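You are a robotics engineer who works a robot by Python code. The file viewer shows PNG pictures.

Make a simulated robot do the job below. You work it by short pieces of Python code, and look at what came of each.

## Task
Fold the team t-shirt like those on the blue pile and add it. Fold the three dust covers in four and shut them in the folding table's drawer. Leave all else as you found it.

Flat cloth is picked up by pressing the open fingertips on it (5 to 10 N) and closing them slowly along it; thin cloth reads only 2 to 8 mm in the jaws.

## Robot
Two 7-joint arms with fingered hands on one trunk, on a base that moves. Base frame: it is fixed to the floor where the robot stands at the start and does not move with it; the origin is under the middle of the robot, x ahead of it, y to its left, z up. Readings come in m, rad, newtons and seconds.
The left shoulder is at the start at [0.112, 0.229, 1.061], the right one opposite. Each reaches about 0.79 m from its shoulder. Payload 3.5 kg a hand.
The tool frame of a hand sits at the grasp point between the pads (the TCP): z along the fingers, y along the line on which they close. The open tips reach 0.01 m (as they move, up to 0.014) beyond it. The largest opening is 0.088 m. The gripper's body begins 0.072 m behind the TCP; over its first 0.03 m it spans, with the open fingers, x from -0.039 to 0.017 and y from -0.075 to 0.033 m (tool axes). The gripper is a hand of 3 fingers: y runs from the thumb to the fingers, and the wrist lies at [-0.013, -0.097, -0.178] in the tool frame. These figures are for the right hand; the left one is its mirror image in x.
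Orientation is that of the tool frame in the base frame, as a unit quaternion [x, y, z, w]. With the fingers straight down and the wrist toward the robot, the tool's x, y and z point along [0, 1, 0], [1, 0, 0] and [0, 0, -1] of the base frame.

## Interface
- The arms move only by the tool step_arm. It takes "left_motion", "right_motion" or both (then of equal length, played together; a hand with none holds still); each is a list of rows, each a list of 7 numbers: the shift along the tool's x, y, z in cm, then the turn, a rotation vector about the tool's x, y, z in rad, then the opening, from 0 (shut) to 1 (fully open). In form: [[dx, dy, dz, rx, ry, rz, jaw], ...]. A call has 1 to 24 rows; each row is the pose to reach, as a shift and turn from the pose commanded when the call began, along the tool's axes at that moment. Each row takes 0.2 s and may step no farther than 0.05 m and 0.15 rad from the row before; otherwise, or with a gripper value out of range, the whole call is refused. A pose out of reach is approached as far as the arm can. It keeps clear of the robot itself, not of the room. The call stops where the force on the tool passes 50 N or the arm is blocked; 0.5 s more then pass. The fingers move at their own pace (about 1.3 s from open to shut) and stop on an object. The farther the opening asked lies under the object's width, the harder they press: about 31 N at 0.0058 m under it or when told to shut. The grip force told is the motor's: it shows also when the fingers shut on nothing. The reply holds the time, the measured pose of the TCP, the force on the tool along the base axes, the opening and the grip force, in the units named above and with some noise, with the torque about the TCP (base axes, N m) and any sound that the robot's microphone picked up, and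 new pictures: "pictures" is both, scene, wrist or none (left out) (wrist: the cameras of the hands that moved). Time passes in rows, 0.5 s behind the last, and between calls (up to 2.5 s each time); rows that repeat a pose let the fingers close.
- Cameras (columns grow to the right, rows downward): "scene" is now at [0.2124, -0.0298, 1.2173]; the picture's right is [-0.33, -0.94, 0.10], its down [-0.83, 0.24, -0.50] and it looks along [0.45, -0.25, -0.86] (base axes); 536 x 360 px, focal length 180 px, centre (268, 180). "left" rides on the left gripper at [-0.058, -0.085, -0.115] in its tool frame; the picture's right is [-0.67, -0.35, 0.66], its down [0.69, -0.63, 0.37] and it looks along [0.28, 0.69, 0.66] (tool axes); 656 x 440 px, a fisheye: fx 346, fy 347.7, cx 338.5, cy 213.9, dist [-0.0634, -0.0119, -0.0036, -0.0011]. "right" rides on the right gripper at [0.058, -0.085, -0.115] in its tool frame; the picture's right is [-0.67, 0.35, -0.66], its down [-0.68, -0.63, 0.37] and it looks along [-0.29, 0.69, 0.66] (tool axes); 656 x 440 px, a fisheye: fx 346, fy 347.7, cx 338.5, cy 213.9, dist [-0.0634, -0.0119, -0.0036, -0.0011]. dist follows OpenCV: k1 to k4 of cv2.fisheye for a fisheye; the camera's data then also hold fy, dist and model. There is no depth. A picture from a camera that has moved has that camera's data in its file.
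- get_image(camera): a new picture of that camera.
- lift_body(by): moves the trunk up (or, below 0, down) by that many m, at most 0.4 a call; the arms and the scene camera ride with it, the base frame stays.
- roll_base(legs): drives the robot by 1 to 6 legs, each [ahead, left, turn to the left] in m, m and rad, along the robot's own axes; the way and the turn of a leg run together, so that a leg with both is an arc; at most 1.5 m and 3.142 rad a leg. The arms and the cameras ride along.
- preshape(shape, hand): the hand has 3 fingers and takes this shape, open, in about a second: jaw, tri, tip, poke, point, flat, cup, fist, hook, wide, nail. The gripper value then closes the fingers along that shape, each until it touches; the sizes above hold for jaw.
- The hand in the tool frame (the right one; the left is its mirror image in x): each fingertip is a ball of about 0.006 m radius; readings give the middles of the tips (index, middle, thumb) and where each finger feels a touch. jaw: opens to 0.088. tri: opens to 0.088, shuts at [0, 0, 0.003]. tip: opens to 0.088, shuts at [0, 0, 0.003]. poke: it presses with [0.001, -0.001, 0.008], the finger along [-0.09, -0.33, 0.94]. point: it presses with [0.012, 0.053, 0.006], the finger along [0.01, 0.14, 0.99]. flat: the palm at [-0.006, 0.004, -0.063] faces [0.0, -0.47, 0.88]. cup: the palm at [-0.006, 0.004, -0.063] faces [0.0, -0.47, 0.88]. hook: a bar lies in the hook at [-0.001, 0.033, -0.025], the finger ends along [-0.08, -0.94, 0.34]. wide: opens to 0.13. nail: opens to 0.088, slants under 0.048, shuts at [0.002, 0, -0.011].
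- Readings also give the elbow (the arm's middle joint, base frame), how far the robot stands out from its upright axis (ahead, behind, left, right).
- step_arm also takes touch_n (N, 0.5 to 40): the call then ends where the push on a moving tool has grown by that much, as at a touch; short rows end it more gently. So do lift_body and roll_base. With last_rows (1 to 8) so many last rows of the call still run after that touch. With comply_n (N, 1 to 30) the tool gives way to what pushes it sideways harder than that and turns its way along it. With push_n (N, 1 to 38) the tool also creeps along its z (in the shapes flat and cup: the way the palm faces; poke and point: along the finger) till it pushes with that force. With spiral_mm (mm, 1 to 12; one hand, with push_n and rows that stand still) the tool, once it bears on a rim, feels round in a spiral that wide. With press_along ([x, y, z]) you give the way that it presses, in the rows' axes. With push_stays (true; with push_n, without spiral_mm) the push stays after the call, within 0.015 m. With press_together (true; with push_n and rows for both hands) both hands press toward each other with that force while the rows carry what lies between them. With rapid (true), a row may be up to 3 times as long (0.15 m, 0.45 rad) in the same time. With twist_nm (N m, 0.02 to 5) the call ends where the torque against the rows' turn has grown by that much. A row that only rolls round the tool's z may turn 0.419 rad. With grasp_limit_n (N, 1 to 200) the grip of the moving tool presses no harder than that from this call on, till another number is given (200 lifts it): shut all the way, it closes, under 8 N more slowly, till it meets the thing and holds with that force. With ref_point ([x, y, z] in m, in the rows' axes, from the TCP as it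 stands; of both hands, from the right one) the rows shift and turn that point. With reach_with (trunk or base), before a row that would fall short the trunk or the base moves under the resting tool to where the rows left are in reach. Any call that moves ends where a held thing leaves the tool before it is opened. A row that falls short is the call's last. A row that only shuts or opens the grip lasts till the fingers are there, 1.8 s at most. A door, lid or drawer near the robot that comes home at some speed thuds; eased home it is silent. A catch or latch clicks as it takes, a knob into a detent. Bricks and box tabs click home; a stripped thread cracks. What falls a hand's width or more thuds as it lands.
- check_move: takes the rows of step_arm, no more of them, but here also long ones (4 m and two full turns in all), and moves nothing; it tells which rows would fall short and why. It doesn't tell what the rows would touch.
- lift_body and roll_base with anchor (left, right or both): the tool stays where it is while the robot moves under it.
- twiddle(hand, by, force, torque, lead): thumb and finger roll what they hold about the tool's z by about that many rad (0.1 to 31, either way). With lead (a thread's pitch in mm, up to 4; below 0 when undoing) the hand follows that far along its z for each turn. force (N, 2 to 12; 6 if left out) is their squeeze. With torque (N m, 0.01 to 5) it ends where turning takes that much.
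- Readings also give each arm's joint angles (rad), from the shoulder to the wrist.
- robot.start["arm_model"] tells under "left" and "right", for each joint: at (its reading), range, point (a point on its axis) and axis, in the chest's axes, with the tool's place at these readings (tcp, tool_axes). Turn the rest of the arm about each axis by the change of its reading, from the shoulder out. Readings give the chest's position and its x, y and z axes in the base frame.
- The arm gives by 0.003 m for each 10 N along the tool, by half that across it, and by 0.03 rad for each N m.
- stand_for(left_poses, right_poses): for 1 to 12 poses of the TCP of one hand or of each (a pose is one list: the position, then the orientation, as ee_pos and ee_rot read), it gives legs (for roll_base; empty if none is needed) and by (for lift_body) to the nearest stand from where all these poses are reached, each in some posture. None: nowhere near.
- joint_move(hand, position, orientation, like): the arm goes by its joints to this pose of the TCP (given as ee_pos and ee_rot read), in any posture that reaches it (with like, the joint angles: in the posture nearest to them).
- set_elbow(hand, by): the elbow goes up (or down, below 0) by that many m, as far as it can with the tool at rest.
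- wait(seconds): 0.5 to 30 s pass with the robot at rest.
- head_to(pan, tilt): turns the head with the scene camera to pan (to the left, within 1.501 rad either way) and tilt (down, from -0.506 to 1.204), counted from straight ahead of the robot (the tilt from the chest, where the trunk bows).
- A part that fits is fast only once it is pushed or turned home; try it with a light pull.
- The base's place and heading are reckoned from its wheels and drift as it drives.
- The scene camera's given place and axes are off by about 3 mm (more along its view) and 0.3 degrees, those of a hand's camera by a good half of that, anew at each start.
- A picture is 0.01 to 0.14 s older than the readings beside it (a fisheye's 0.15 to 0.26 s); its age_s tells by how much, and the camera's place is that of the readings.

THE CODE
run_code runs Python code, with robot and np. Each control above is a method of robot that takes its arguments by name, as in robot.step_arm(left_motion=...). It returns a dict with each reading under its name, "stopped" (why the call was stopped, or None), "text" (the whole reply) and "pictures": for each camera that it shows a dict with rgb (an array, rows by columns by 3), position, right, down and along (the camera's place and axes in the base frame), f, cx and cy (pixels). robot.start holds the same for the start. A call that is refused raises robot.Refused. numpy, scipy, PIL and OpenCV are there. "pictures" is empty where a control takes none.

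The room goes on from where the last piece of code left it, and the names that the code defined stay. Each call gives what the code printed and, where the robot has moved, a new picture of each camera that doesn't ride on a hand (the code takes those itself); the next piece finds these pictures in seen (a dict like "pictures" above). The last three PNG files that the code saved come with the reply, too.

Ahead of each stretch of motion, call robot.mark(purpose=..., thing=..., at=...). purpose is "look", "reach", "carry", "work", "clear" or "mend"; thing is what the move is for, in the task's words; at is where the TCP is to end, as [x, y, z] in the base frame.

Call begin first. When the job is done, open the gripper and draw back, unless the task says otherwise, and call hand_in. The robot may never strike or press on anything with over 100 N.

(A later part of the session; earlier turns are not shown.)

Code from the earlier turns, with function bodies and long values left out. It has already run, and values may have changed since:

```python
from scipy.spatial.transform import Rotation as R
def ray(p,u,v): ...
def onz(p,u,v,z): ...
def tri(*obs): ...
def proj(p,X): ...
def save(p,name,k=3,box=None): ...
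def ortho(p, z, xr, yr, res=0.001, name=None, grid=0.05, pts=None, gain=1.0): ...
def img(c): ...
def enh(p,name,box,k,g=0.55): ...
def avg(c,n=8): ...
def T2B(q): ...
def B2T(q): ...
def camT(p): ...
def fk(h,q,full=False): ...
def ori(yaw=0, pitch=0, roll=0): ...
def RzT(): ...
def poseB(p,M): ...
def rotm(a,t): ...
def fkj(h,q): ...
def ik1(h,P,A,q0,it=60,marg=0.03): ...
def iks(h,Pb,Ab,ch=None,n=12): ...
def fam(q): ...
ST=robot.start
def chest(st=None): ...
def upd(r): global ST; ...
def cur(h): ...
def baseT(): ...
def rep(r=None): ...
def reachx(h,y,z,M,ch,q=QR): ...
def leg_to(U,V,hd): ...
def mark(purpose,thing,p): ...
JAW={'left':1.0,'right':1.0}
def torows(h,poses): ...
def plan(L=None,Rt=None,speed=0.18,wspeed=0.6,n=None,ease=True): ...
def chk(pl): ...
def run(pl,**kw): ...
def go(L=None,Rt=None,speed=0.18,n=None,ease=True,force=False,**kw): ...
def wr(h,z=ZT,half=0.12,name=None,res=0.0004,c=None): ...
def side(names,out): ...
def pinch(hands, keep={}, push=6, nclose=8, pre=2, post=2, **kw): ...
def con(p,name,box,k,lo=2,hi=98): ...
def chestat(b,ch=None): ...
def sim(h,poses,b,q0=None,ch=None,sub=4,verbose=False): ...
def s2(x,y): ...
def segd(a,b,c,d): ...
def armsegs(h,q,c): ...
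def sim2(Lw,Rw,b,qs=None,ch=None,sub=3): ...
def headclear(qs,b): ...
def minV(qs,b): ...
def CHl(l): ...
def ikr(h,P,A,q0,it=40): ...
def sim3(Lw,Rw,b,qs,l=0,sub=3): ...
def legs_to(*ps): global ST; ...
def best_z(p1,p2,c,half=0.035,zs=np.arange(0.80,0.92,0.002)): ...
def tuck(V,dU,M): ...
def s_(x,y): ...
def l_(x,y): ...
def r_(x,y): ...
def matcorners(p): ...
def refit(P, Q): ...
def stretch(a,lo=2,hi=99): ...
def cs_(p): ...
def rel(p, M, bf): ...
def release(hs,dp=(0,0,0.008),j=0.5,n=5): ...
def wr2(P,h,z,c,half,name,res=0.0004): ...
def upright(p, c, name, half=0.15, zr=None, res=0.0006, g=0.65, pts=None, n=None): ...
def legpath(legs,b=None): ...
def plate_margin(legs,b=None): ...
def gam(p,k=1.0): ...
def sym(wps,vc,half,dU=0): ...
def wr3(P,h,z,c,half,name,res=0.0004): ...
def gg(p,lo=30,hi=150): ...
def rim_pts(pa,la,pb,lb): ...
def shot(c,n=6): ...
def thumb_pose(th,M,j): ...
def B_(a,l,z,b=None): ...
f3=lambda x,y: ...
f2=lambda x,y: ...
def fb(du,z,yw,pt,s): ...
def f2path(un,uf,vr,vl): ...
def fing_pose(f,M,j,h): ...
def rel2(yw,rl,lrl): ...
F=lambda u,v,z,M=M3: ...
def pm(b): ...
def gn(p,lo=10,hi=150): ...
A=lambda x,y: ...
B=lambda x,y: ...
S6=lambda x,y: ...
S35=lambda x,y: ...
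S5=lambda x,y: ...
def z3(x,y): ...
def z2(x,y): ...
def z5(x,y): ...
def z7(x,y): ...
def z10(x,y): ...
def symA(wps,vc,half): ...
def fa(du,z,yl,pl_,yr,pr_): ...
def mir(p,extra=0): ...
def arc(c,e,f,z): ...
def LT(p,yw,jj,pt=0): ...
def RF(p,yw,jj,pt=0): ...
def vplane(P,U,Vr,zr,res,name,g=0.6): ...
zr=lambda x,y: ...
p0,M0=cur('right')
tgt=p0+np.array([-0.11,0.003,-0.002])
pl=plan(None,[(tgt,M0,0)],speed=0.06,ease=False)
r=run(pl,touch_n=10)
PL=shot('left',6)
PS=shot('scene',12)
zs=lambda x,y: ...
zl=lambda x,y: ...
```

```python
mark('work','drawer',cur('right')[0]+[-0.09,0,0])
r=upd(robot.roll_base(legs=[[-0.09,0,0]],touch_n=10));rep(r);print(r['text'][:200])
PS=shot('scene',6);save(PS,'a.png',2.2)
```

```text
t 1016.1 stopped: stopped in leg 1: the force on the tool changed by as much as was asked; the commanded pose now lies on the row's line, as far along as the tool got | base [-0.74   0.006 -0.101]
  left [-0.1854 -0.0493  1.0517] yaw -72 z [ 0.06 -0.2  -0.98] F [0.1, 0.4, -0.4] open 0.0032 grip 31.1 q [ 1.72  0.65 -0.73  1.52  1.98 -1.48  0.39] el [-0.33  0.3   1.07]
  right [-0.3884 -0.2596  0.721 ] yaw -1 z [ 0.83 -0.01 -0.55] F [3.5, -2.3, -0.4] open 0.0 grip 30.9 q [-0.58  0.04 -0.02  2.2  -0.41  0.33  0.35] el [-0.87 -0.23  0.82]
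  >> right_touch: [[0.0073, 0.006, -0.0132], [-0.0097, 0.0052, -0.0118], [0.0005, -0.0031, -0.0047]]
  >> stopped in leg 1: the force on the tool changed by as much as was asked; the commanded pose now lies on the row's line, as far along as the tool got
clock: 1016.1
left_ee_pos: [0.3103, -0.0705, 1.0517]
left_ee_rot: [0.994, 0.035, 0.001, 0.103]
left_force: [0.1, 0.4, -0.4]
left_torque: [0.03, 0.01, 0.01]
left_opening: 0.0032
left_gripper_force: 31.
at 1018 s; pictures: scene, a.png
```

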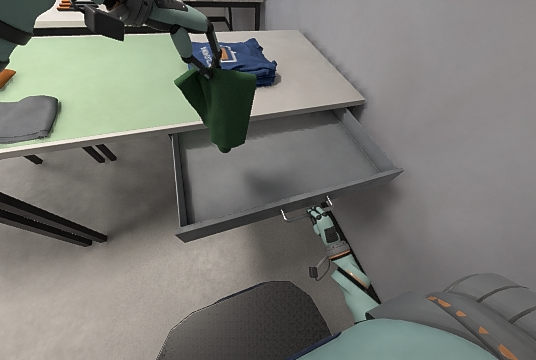

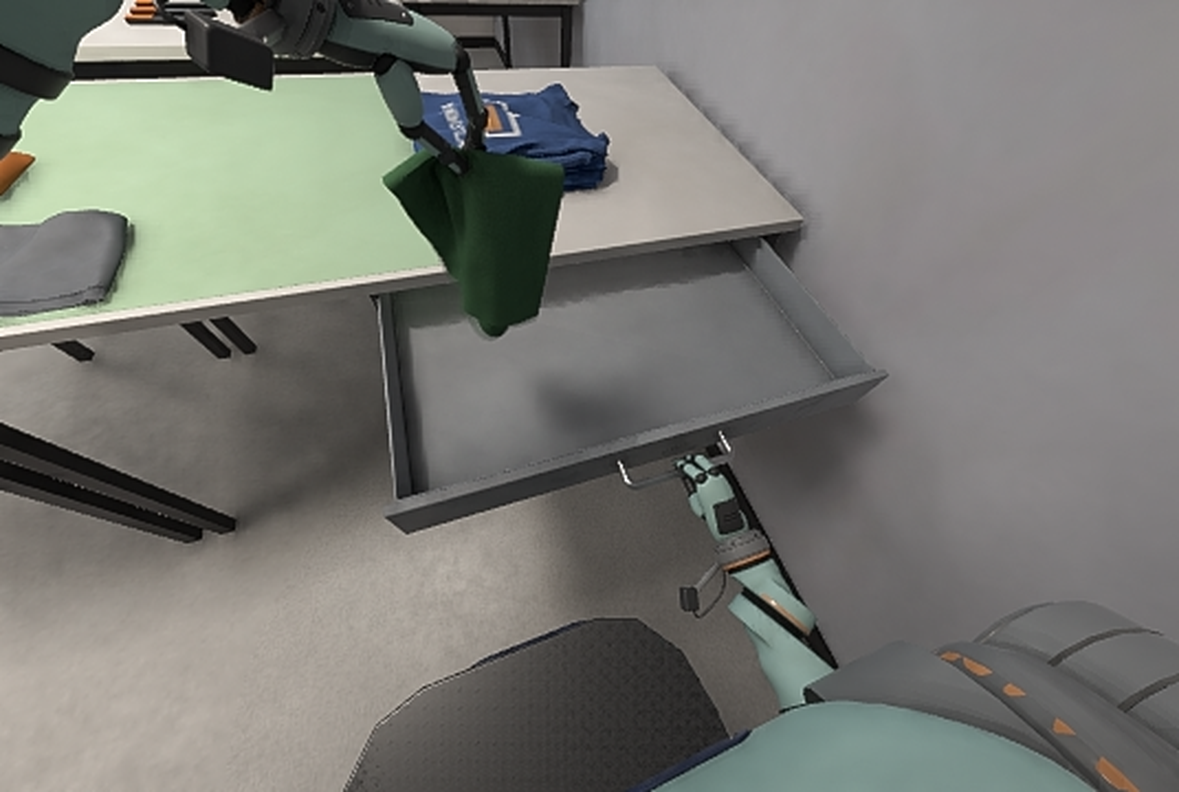

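```python
b=baseT();q0={h:np.array(ST[h+'_joint angles']) for h in('left','right')}
ZF=0.698
def oriU(yaw,lean,pt=0): 
    # lean the fingers toward +U by lean degrees, on top of a pitch
    return R.from_euler('y',-lean,degrees=True).as_matrix()@ori(yaw,pt)
for V in (-0.205,-0.19):
  for pt0,ln in [(12,0),(20,5),(25,10)]:
    Lw=[([-0.10,V+0.04,0.97],oriU(-63,ln,pt0)),([-0.062,V,0.893],oriU(-61,ln,pt0)),([-0.125,V,0.862],oriU(-61,ln+3,pt0-4)),([-0.20,V,0.822],oriU(-61,ln+6,8)),([-0.262,V,0.77],oriU(-61,18,5)),([-0.292,V,0.728],oriU(-61,22,3))]
    Rw=[([-0.33,-0.40,0.93],ori(15,35))]*6
    out=[]
    for k in (2,4,6):
        s,qq=sim3([cur('left')]+Lw[:k],[cur('right')]+Rw[:k],b,q0,0.003);out.append(s['err'])
    print(V,pt0,ln,out,s,np.round(qq['left'],2))
```

```text
-0.205 12 0 [0.019, 0.019, 0.019] {'err': 0.019, 'clear': 0.164, 'el': 0.82, 'head': 0.177, 'minV': -0.58} [ 1.26  0.1  -1.27  1.6   0.53 -1.3   1.  ]
-0.205 20 5 [0.005, 0.005, 0.005] {'err': 0.005, 'clear': 0.164, 'el': 0.82, 'head': 0.218, 'minV': -0.58} [ 1.26  0.1  -1.27  1.6   0.53 -1.3   1.  ]
-0.205 25 10 [0.005, 0.005, 0.005] {'err': 0.005, 'clear': 0.164, 'el': 0.82, 'head': 0.223, 'minV': -0.58} [ 1.26  0.1  -1.27  1.6   0.53 -1.3   1.  ]
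-0.19 12 0 [0.005, 0.088, 0.119] {'err': 0.119, 'clear': 0.154, 'el': 0.82, 'head': 0.134, 'minV': -0.58} [ 1.3   0.17 -1.32  1.66  0.55 -1.3   1.07]
-0.19 20 5 [0.005, 0.005, 0.005] {'err': 0.005, 'clear': 0.178, 'el': 0.82, 'head': 0.223, 'minV': -0.58} [ 1.23  0.14 -1.26  1.66  0.53 -1.32  0.99]
-0.19 25 10 [0.005, 0.005, 0.005] {'err': 0.005, 'clear': 0.178, 'el': 0.82, 'head': 0.223, 'minV': -0.58} [ 1.23  0.14 -1.26  1.66  0.53 -1.32  0.99]
at 1018 s; pictures: none, as the robot has not moved
```

```python
p0,M0=cur('right');V=-0.20
mark('clear','drawer',[-0.33,-0.39,0.93])
r=run({'right':[(p0,M0,0.25),(p0,M0,0.45),(p0,M0,0.45),(p0+[-0.004,0,0.004],M0,0.45)]});print(ST['right_opening'],ST['right_force'])
Rw=[(p0-M0[:,2]*0.04+[0,0,0.004],ori(0,55),0.45),([-0.415,-0.30,0.84],ori(5,48),0.45),([-0.36,-0.36,0.92],ori(12,40),0.45),([-0.33,-0.39,0.93],ori(15,38),0.45)]
pL,ML=cur('left')
Lw=[(pL+[0.01,-0.01,-0.005],ML,0),([-0.12,V+0.07,1.0],oriU(-66,6,16),0),([-0.055,V+0.01,0.935],oriU(-62,13,19),0),([-0.038,V,0.884],oriU(-61,16,20),0)]
pl=plan(Lw,Rw,speed=0.14);t=chk(pl);print(t)
if 'short' not in t:
    mark('carry','green dust cover',[-0.283,V,0.726])
    r=run(pl);rep(r)
    PR=shot('right',3);PS=shot('scene',4);PL=shot('left',3)
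    save(gn(PS,3,130),'a.png',5,(170,70,400,240));save(gn(PR,3,130),'b.png',1.6);save(gn(PL,3,130),'c.png',1.6)
```

```text
0.0385 [-0.1, -0.2, -0.5]
right hand would fall short: row 4, 5, 6, 7, 8, 9, 10, 11, 12 (row 4: joint 4 at its end (1 is at the shoulder); short by 0.013 m and 0.017 rad; another posture of the arm reaches the last pose; with reach_with the robot looks for a place from which the rows are in reach)
at 1020 s; pictures: scene
```

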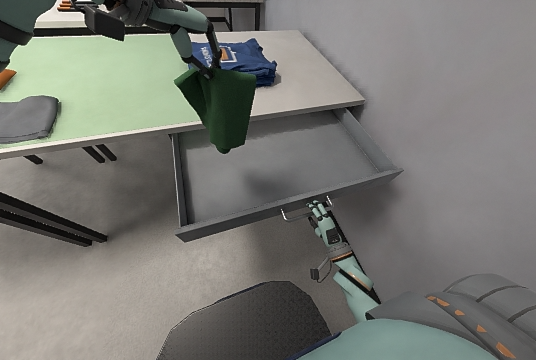

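```python
p0,M0=cur('right')
Rw=[([-0.416,-0.265,0.745],ori(0,58),0.45),([-0.402,-0.30,0.81],ori(3,62),0.45),([-0.33,-0.36,0.87],ori(10,58),0.45),([-0.26,-0.40,0.91],ori(15,50),0.45)]
pl=plan(Lw,Rw,speed=0.14);t=chk(pl);print(t)
if 'short' not in t:
    mark('carry','green dust cover',[-0.283,V,0.726])
    r=run(pl);rep(r)
    PR=shot('right',3);PS=shot('scene',4);PL=shot('left',3)
    save(gn(PS,3,130),'a.png',5,(170,70,400,240));save(gn(PR,3,130),'b.png',1.6);save(gn(PL,3,130),'c.png',1.6)
```

```text
every row is in reach
t 1023.6 stopped: None | base [-0.74   0.006 -0.101]
  left [-0.0368 -0.201   0.8813] yaw -67 z [ 0.42 -0.3  -0.86] F [0.1, -0.1, 0.4] open 0.0032 grip 30.4 q [ 1.67 -0.   -0.75  0.55  1.39 -0.59 -0.45] el [-0.36  0.13  1.  ]
  right [-0.2606 -0.4006  0.9101] yaw 15 z [ 0.74  0.2  -0.64] F [0.1, -0.7, -0.3] open 0.0387 grip 0.0 q [-0.44  1.2   0.49  2.17  0.24 -0.02  1.04] el [-0.73 -0.51  0.97]
  >> left joints allow a turn about the tool's z of: [0.0, 0.0]
  >> right joints allow a turn about the tool's z of: [1.92, -4.363]
at 1024 s; pictures: scene, a.png, b.png, c.png
```

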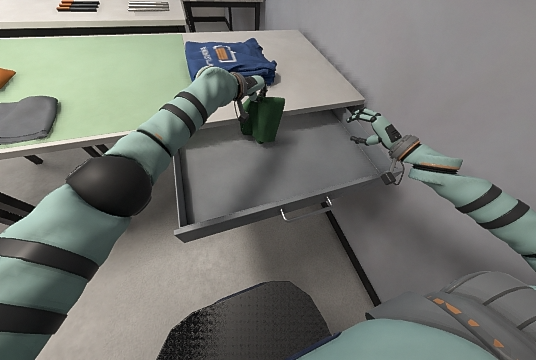

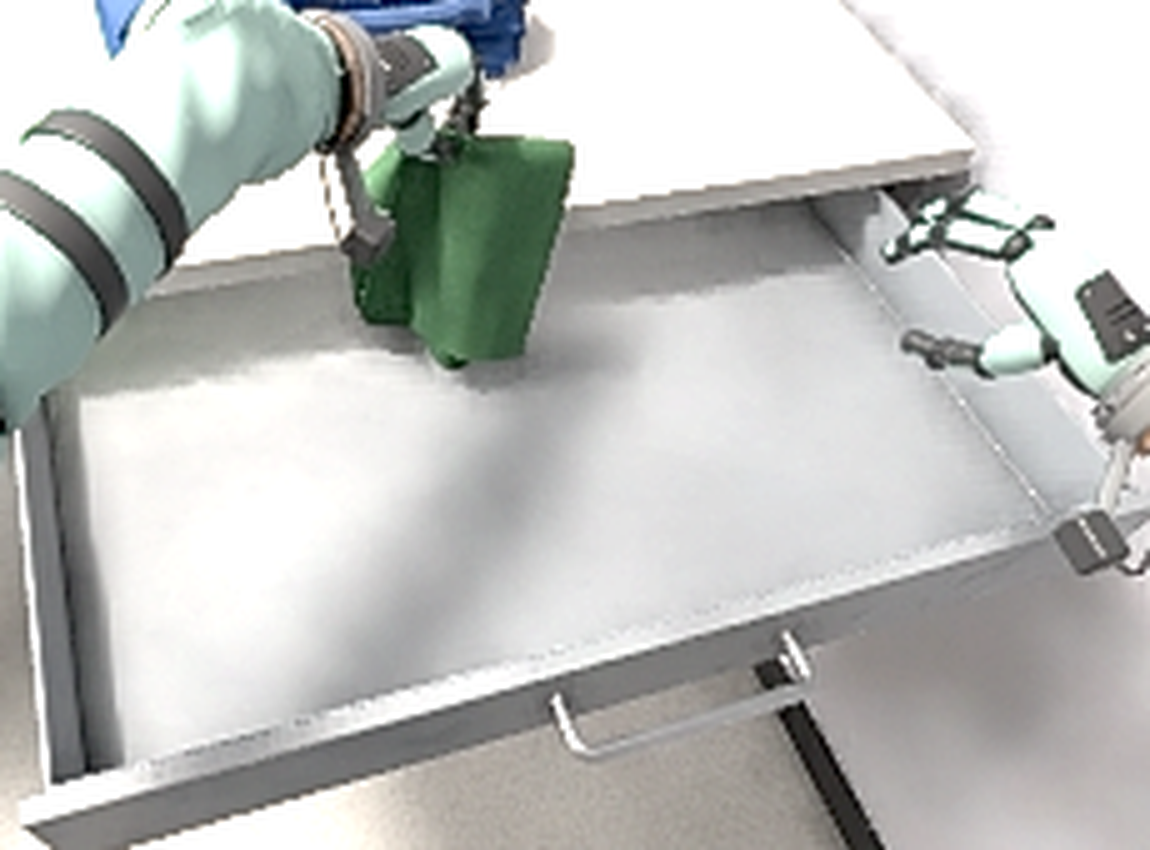

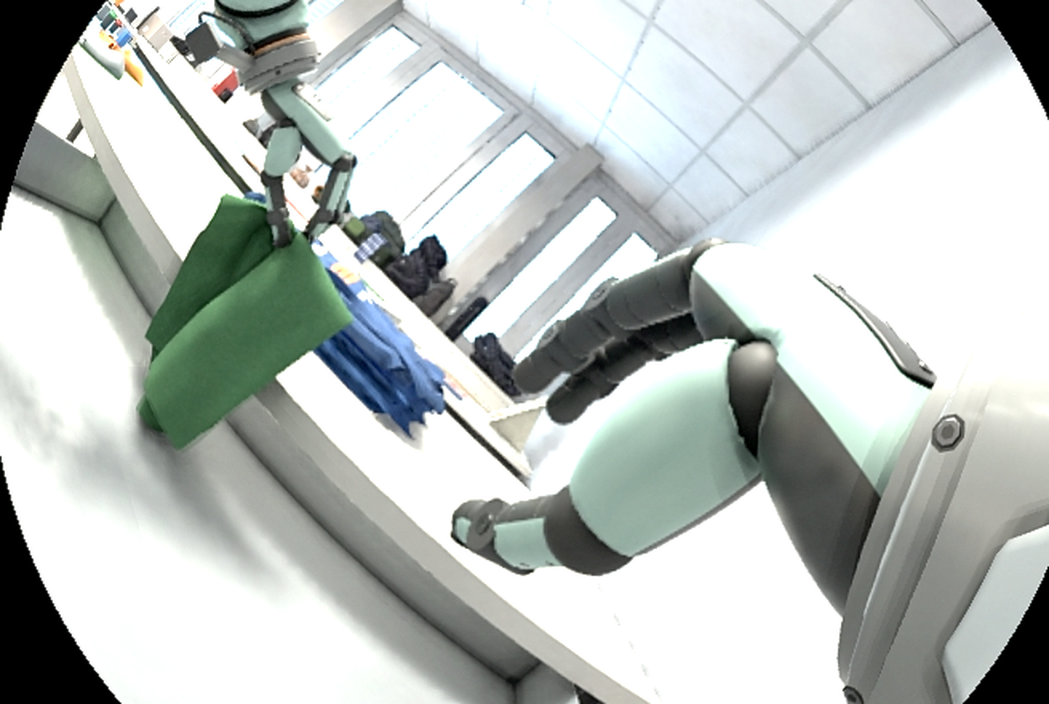

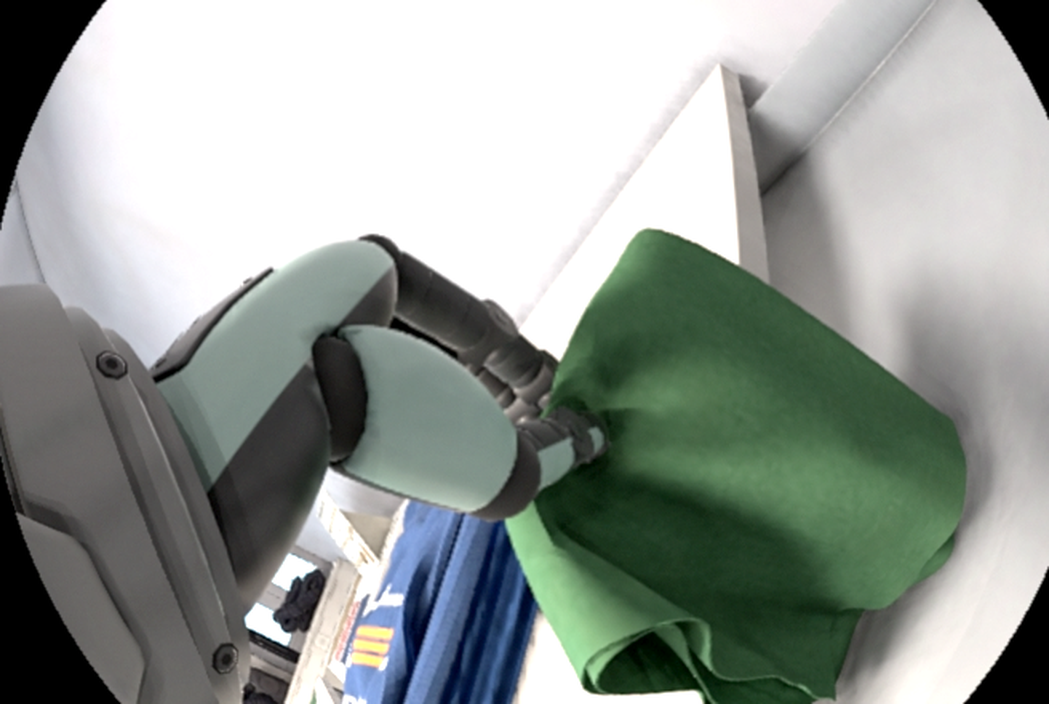

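```python
Lw=[([-0.078,V,0.869],oriU(-61,15,17),0),([-0.135,V,0.855],oriU(-61,14,14),0),([-0.205,V,0.82],oriU(-61,12,10),0),([-0.258,V,0.772],oriU(-61,10,6),0),([-0.283,V,0.730],oriU(-61,8,4),0)]
pl=plan(Lw,None,speed=0.11);t=chk(pl);print(t)
if 'short' not in t:
    r=run(pl);rep(r)
    PR=shot('right',3);PS=shot('scene',4);PL=shot('left',3)
    save(gn(PS,3,130),'a.png',5,(170,70,400,240));save(gn(PR,3,130),'b.png',1.6);save(gn(PL,3,130),'c.png',1.6)
```

```text
every row is in reach
t 1027.7 stopped: None | base [-0.74   0.006 -0.101]
  left [-0.2845 -0.1982  0.7315] yaw -62 z [ 0.18 -0.06 -0.98] F [0.3, -0.1, 0.9] open 0.0033 grip 31.1 q [ 1.19  0.08 -1.09  1.52  0.78 -1.28  0.8 ] el [-0.4   0.19  0.86]
  right [-0.2609 -0.4007  0.9098] yaw 15 z [ 0.74  0.2  -0.64] F [-0.1, -0.6, -0.2] open 0.0387 grip 0.0 q [-0.43  1.2   0.49  2.17  0.24 -0.02  1.04] el [-0.73 -0.51  0.97]
  >> left joints allow a turn about the tool's z of: [1.571, -0.873]
at 1028 s; pictures: scene, a.png, b.png, c.png
```

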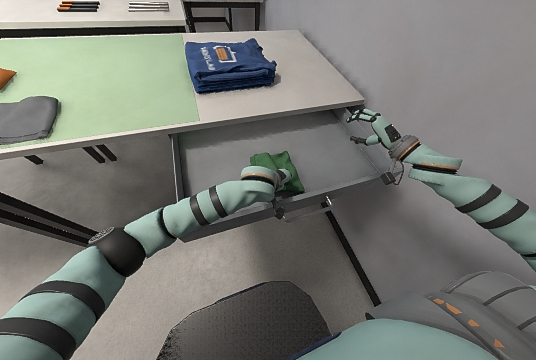

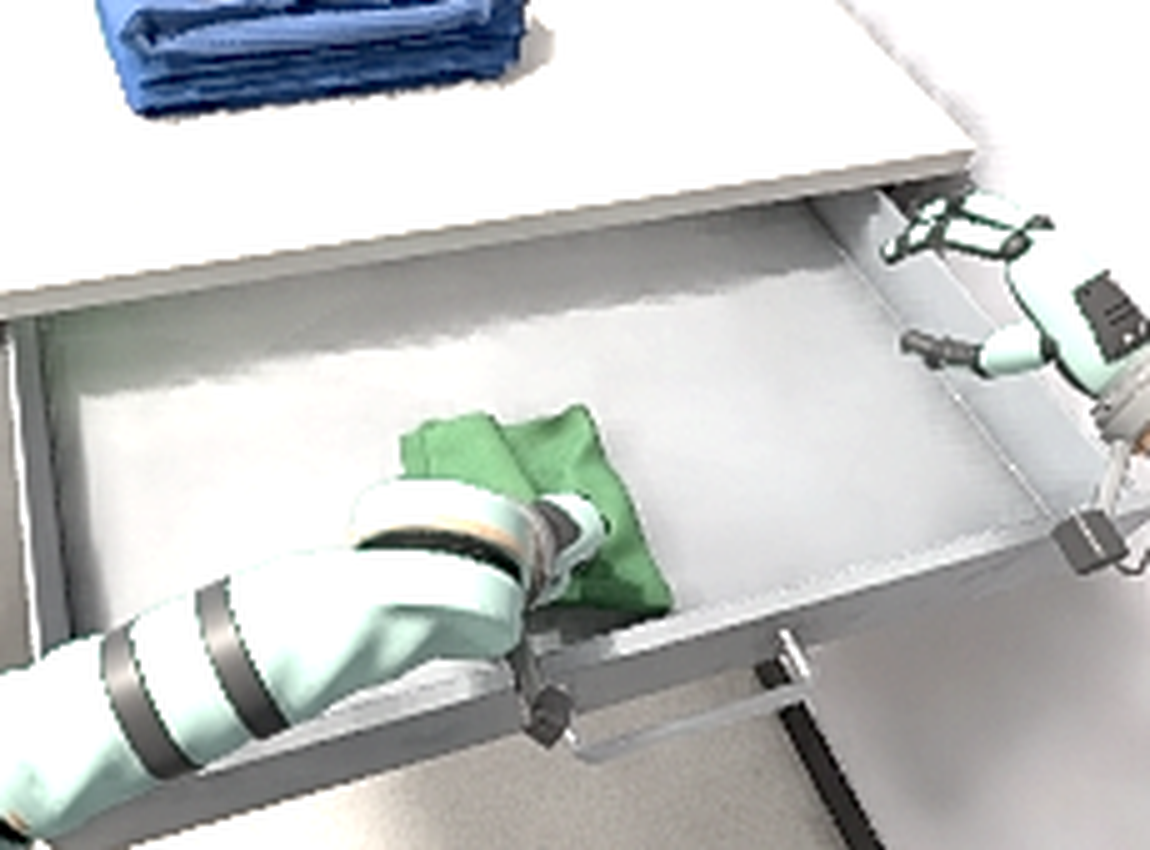

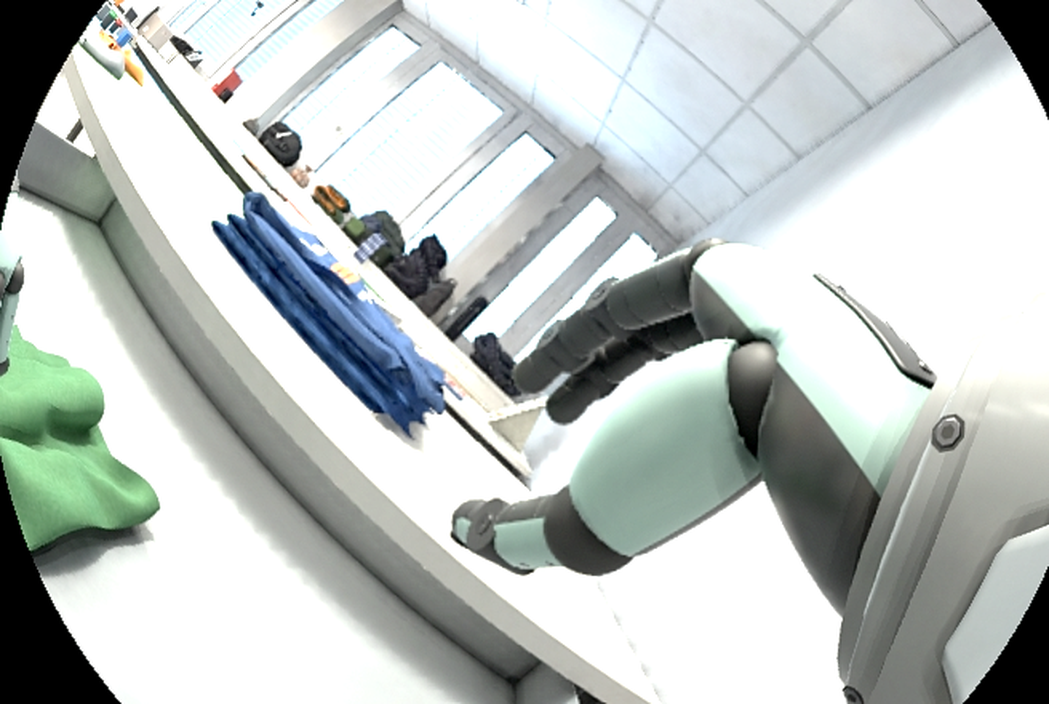

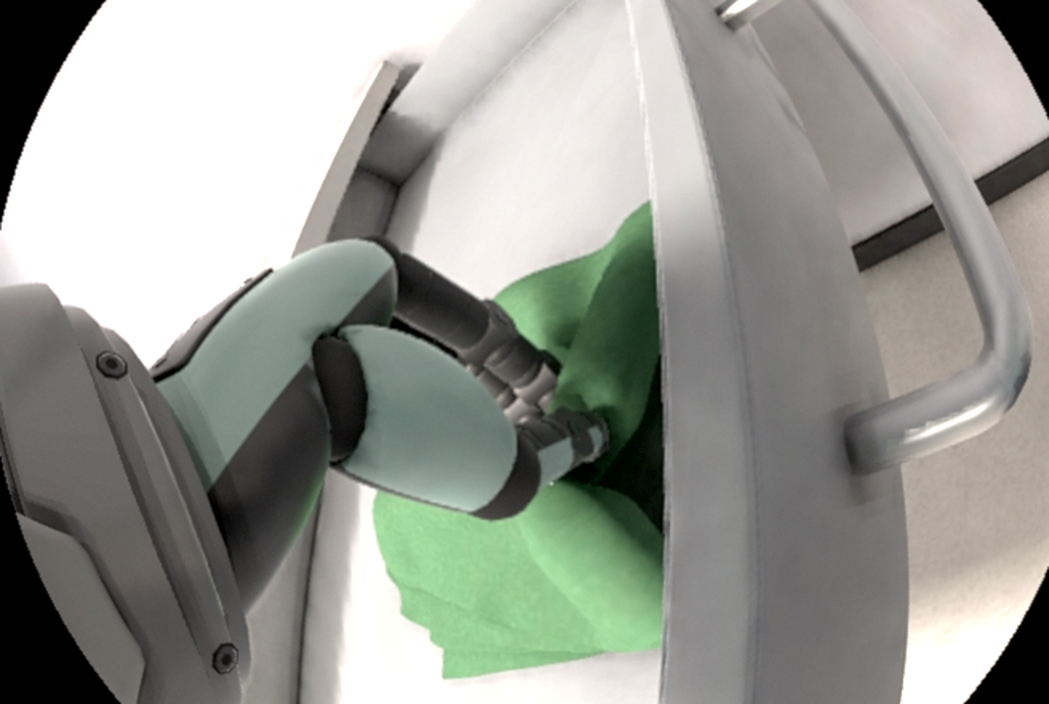

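```python
pL,ML=cur('left')
mark('clear','green dust cover',pL+[0.02,0.05,0.12])
r=run({'left':[(pL+np.array([0.002,0,0.001])*i,ML,jj) for i,jj in enumerate([0.2,0.4,0.6,0.75,0.75,0.75])]});print(ST['left_fingertips'],ST['left_force'])
r=go([(pL+[0.012,0.01,0.05],oriU(-58,6,4),0.7),(pL+[0.03,0.07,0.13],oriU(-50,4,8),0.6)],None,speed=0.12);rep(r)
PR=shot('right',3);PS=shot('scene',6);PL=shot('left',4)
ortho(gn(PS,3,130),0.708,(-0.36,0.0),(-0.45,0.1),res=0.0006,name='a.png');save(gn(PR,3,130),'b.png',1.6);save(gn(PL,3,130),'c.png',1.6)
```

```text
[[-0.0045, 0.0387, 0.0039], [0.0095, 0.0389, 0.0028], [-0.0003, -0.0385, 0.0025]] [-1.0, -0.3, 0.6]
t 1032.1 stopped: None | base [-0.74   0.006 -0.101]
  left [-0.257  -0.1297  0.8602] yaw -50 z [ 0.16 -0.1  -0.98] F [0.1, -0.8, -0.7] open 0.0525 grip 0.1 q [ 1.33  0.3  -0.91  1.85  1.07 -1.63  1.13] el [-0.36  0.24  0.91]
  right [-0.2608 -0.4005  0.9098] yaw 15 z [ 0.74  0.2  -0.64] F [0.0, 0.2, 0.3] open 0.0387 grip 0.2 q [-0.43  1.2   0.49  2.17  0.24 -0.02  1.04] el [-0.73 -0.52  0.97]
  >> left joints allow a turn about the tool's z of: [2.618, -1.222]
at 1032 s; pictures: scene, a.png, b.png, c.png
```

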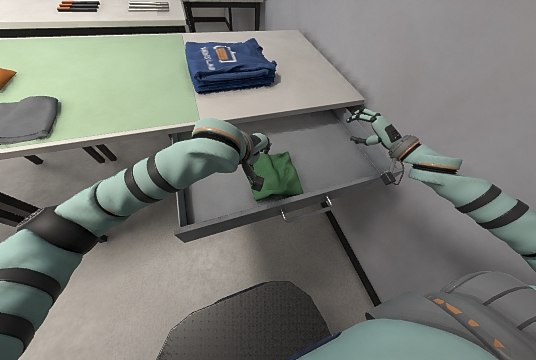

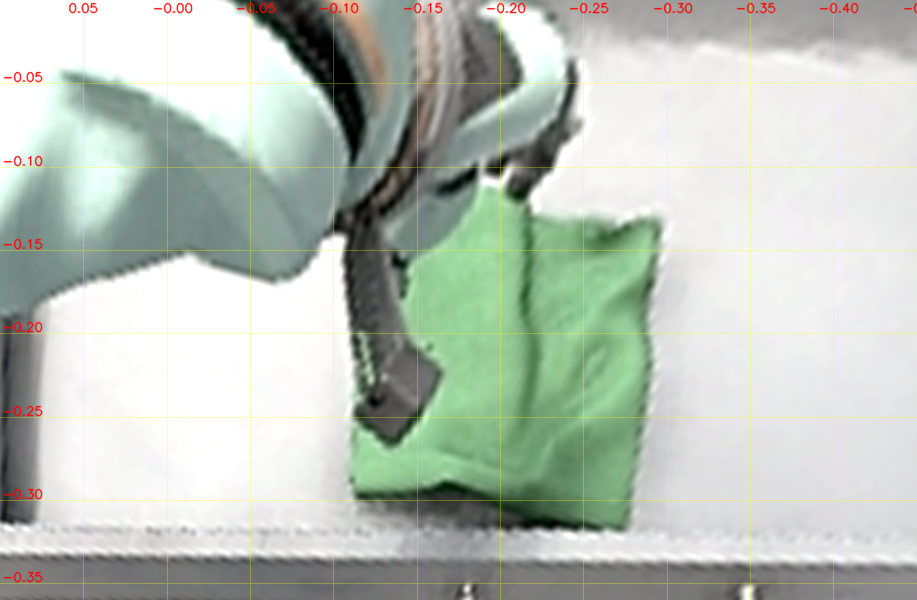

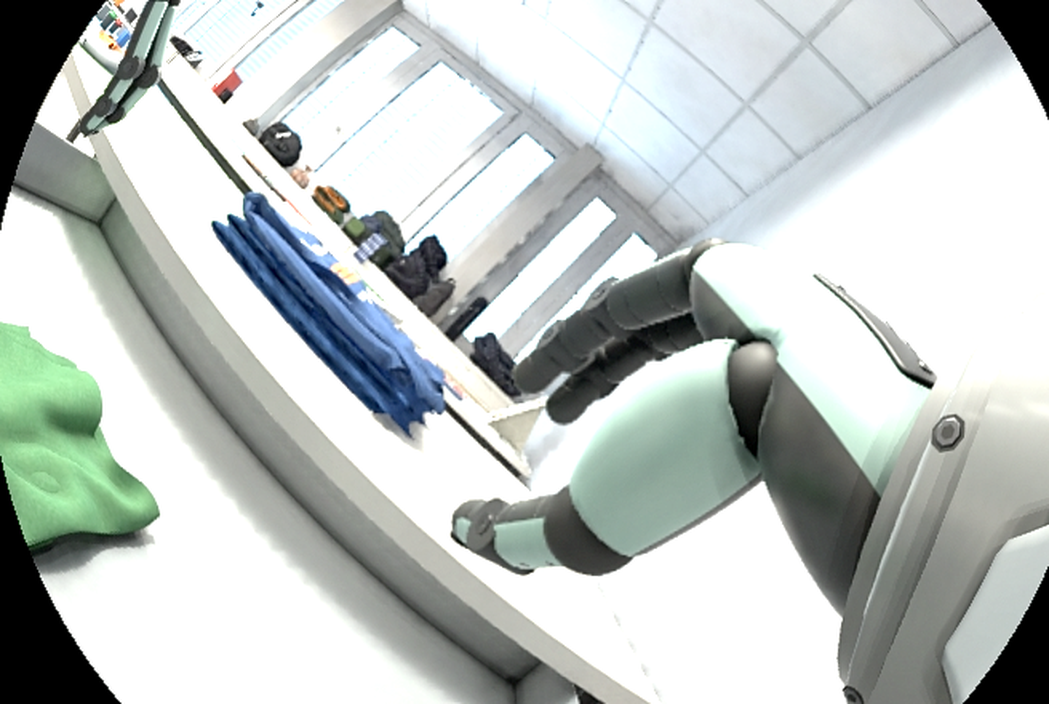

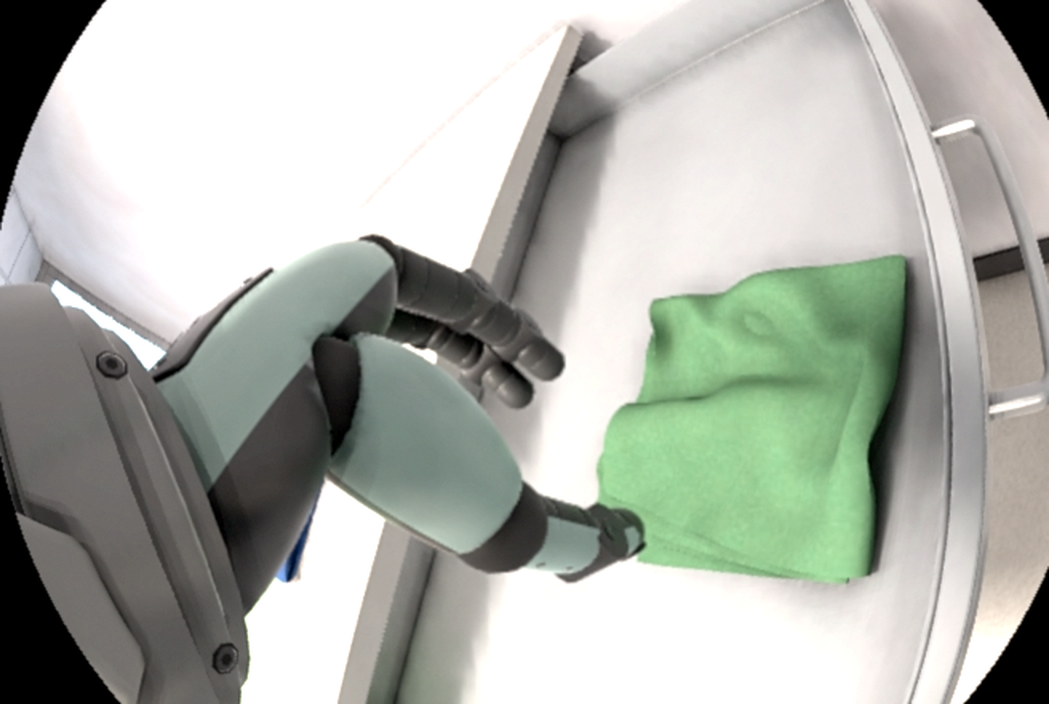

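```python
PL=shot('left',10);PR=shot('right',8)
ortho(gn(PL,3,110),0.708,(-0.34,-0.06),(-0.34,-0.06),res=0.00032,name='a.png',grid=0.02)
save(gn(PR,3,110),'b.png',5,(0,180,130,370))
print(tri((PL,612/1.6,410/1.6),(PR,98/1.6,385/1.6)),tri((PL,652/1.6,300/1.6),(PR,157/1.6,505/1.6)))
```

```text
(array([-0.1359, -0.2033,  0.7313]), [0.0004, 0.0004]) (array([-0.1397, -0.29  ,  0.7178]), [0.0002, 0.0002])
at 1032 s; pictures: a.png, b.png
```

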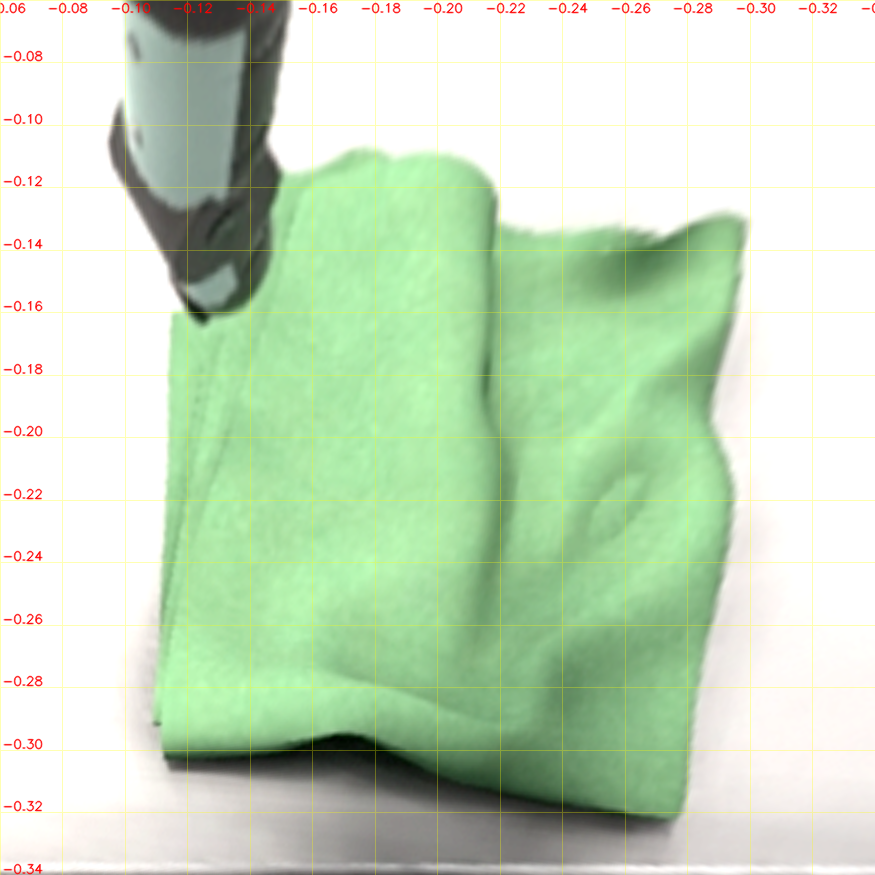

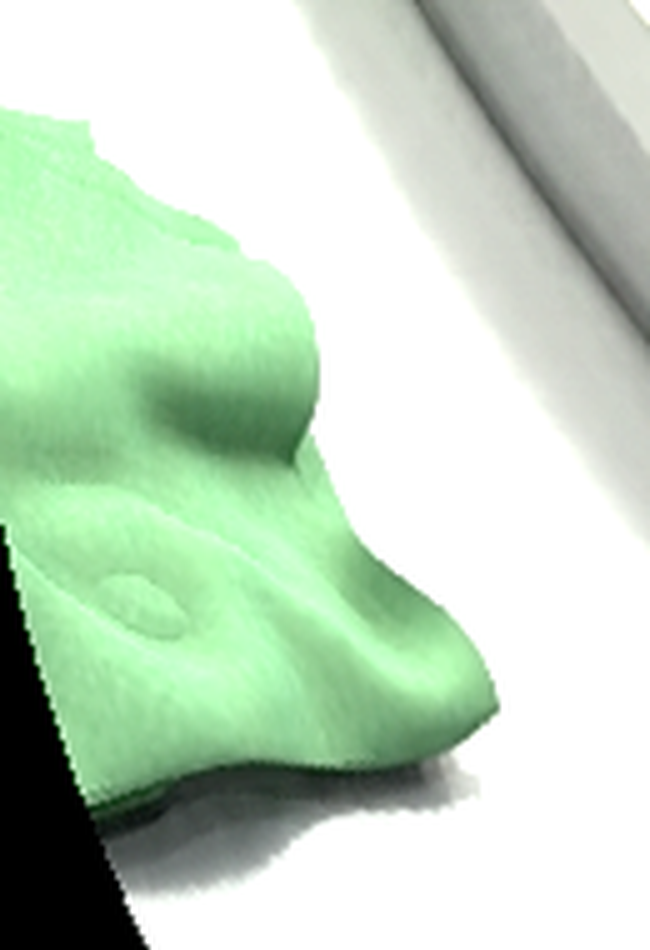

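```python
Ms=ori(-74,0);j=0.7
g=thumb_pose(np.array([-0.176,-0.160,0.714]),Ms,j);print(g,g+Ms@np.array([0,0.037,0]))
pl=plan([(g+[-0.02,0.01,0.075],ori(-68,3),j),(g+[0,0,0.03],Ms,j),(g,Ms,j)],None,speed=0.12);t=chk(pl);print(t)
if 'short' not in t:
    mark('work','green dust cover',g)
    r=run(pl);rep(r)
    rows=[[0,0,0,0,0,0,j]]*3+[[0,-1.3*f,0,0,0,0,j+(1-j)*f] for f in (0.25,0.5,0.75,1,1)]
    r=upd(robot.step_arm(left_motion=rows,push_n=2.5));JAW['left']=1.0;rep(r)
    pL=cur('left')[0]
    mark('clear','green dust cover',[-0.25,-0.05,0.90])
    r=go([(pL+[0,0,0.04],Ms,1.0),([-0.22,-0.12,0.85],ori(-66,6),0.8)],None,speed=0.14);rep(r)
    PL=shot('left',5);PR=shot('right',4)
    ortho(gn(PL,3,110),0.708,(-0.34,-0.06),(-0.34,-0.06),res=0.00032,name='a.png',grid=0.02)
    save(gn(PR,3,110),'b.png',5,(0,180,130,370))
```

```text
[-0.1665 -0.195   0.7165] [-0.1563 -0.2306  0.7165]
every row is in reach
t 1035.3 stopped: None | base [-0.74   0.006 -0.101]
  left [-0.1651 -0.1954  0.719 ] yaw -74 z [-0.  0. -1.] F [-0.7, 0.8, 0.1] open 0.0626 grip 0.1 q [ 1.55 -0.1  -1.    0.53  1.62 -0.99 -0.26] el [-0.38  0.11  0.96]
  right [-0.2608 -0.4005  0.9098] yaw 15 z [ 0.74  0.2  -0.64] F [0.9, -0.2, 1.2] open 0.0387 grip 0.1 q [-0.44  1.2   0.49  2.17  0.24 -0.03  1.04] el [-0.73 -0.52  0.97]
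  >> left joints allow a turn about the tool's z of: [0.0, -1.222]
t 1037.1 stopped: None | base [-0.74   0.006 -0.101]
  left [-0.1685 -0.1821  0.7114] yaw -74 z [-0.  0. -1.] F [0.2, -0.8, -0.2] open 0.0825 grip 0.1 q [ 1.5  -0.02 -1.03  0.68  1.58 -1.   -0.19] el [-0.37  0.13  0.94]
  right [-0.2608 -0.4005  0.9098] yaw 15 z [ 0.74  0.2  -0.64] F [0.4, 0.5, -0.3] open 0.0387 grip 0.1 q [-0.44  1.2   0.49  2.17  0.24 -0.03  1.04] el [-0.73 -0.52  0.97]
  >> left joints allow a turn about the tool's z of: [0.175, -1.396]
t 1039.7 stopped: None | base [-0.74   0.006 -0.101]
  left [-0.2204 -0.1188  0.8485] yaw -66 z [ 0.04 -0.1  -0.99] F [0.7, 0.3, 0.1] open 0.073 grip 14.7 q [ 1.5   0.46 -1.04  1.61  1.43 -1.19  0.6 ] el [-0.34  0.27  0.98]
  right [-0.2608 -0.4005  0.9098] yaw 15 z [ 0.74  0.2  -0.64] F [0.0, -0.2, -0.5] open 0.0387 grip 0.1 q [-0.43  1.2   0.49  2.17  0.24 -0.02  1.04] el [-0.73 -0.52  0.97]
  >> left joints allow a turn about the tool's z of: [1.571, -1.745]
at 1040 s; pictures: scene, a.png, b.png
```

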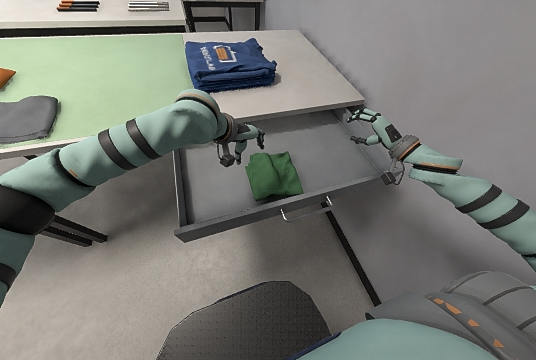

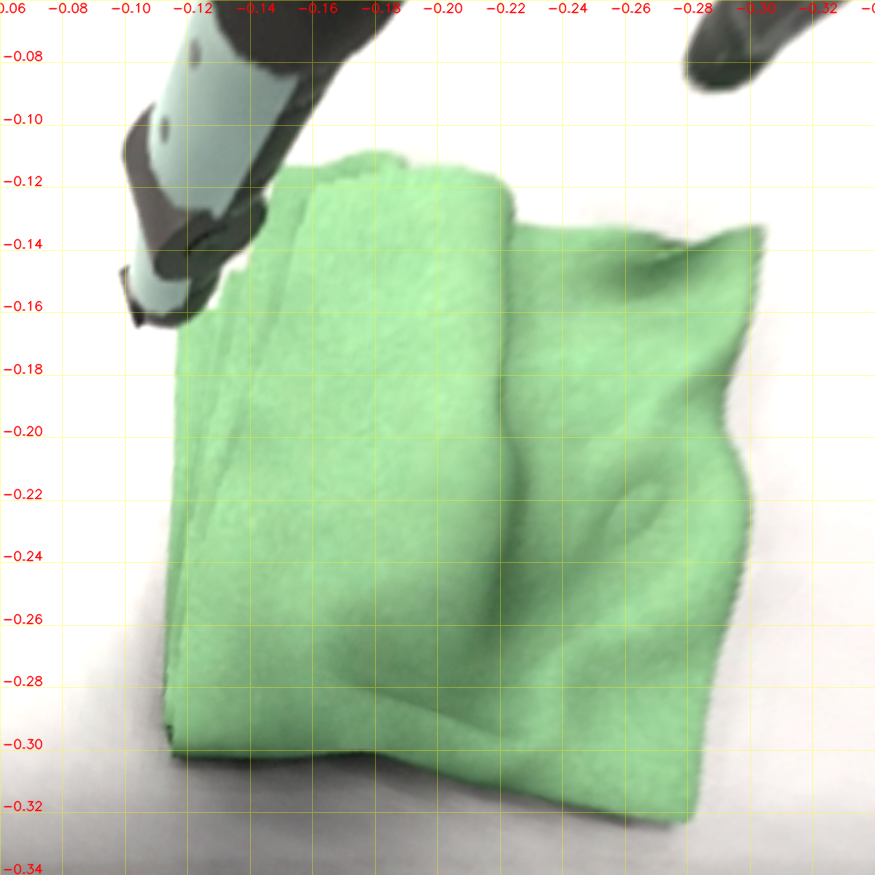

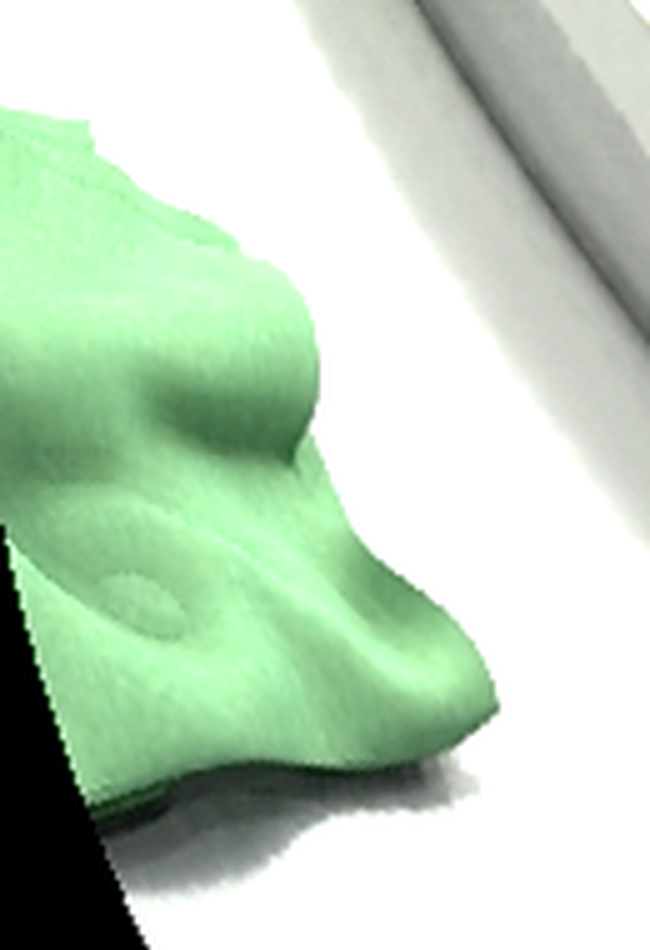

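```python
j=0.66
g=thumb_pose(np.array([-0.176,-0.163,0.707]),Ms,j)
pl=plan([(g+[-0.012,0.012,0.07],ori(-71,2),j),(g+[0,0,0.03],Ms,j),(g,Ms,j)],None,speed=0.12);t=chk(pl);print(t)
if 'short' not in t:
    mark('mend','green dust cover',g)
    r=run(pl);rep(r)
    r=upd(robot.step_arm(left_motion=[[0,0,0,0,0,0,j]]*4,push_n=4));rep(r)
    if ST['left_force'][2]>2:
        rows=[[0,0,0,0,0,0,j]]+[[0,-1.5*f,0,0,0,0,j+(1-j)*f] for f in (0.25,0.5,0.75,1,1)]
        r=upd(robot.step_arm(left_motion=rows,push_n=4));JAW['left']=1.0;rep(r)
    PL=shot('left',3);PR=shot('right',4);save(gn(PL,3,110),'a.png',1.6)
    save(gn(PR,3,110),'b.png',5,(0,180,130,370))
```

```text
every row is in reach
t 1042.7 stopped: None | base [-0.74   0.006 -0.101]
  left [-0.165  -0.1994  0.7097] yaw -74 z [ 0. -0. -1.] F [0.0, -0.5, -0.3] open 0.0357 grip 2.3 q [ 1.59 -0.14 -1.11  0.42  1.76 -0.92 -0.36] el [-0.38  0.09  0.96]
  right [-0.2609 -0.4009  0.9097] yaw 15 z [ 0.74  0.2  -0.64] F [0.3, 0.0, 0.1] open 0.0387 grip 0.1 q [-0.43  1.2   0.49  2.17  0.24 -0.02  1.04] el [-0.73 -0.51  0.97]
  >> left joints allow a turn about the tool's z of: [0.0, 0.0]
t 1044.2 stopped: None | base [-0.74   0.006 -0.101]
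  left [-0.1644 -0.1985  0.7102] yaw -74 z [ 0. -0. -1.] F [-1.3, 0.2, 3.9] open 0.0326 grip 0.4 q [ 1.59 -0.14 -1.11  0.42  1.76 -0.92 -0.36] el [-0.38  0.1   0.96]
  right [-0.261  -0.4006  0.9099] yaw 15 z [ 0.74  0.2  -0.64] F [0.4, 0.8, -0.2] open 0.0387 grip 0.0 q [-0.43  1.2   0.48  2.17  0.24 -0.02  1.04] el [-0.73 -0.51  0.97]
  >> left joints allow a turn about the tool's z of: [0.0, 0.0]
t 1046.0 stopped: None | base [-0.74   0.006 -0.101]
  left [-0.1692 -0.183   0.7078] yaw -74 z [ 0. -0. -1.] F [-0.6, 0.2, 0.3] open 0.0882 grip 0.1 q [ 1.54 -0.01 -1.17  0.66  1.69 -0.92 -0.21] el [-0.37  0.13  0.95]
  right [-0.2607 -0.4007  0.9097] yaw 15 z [ 0.74  0.2  -0.64] F [-0.6, -0.5, 0.4] open 0.0387 grip 0.1 q [-0.43  1.2   0.49  2.17  0.24 -0.02  1.04] el [-0.73 -0.52  0.97]
  >> left joints allow a turn about the tool's z of: [0.175, -1.396]
at 1047 s; pictures: scene, a.png, b.png
```

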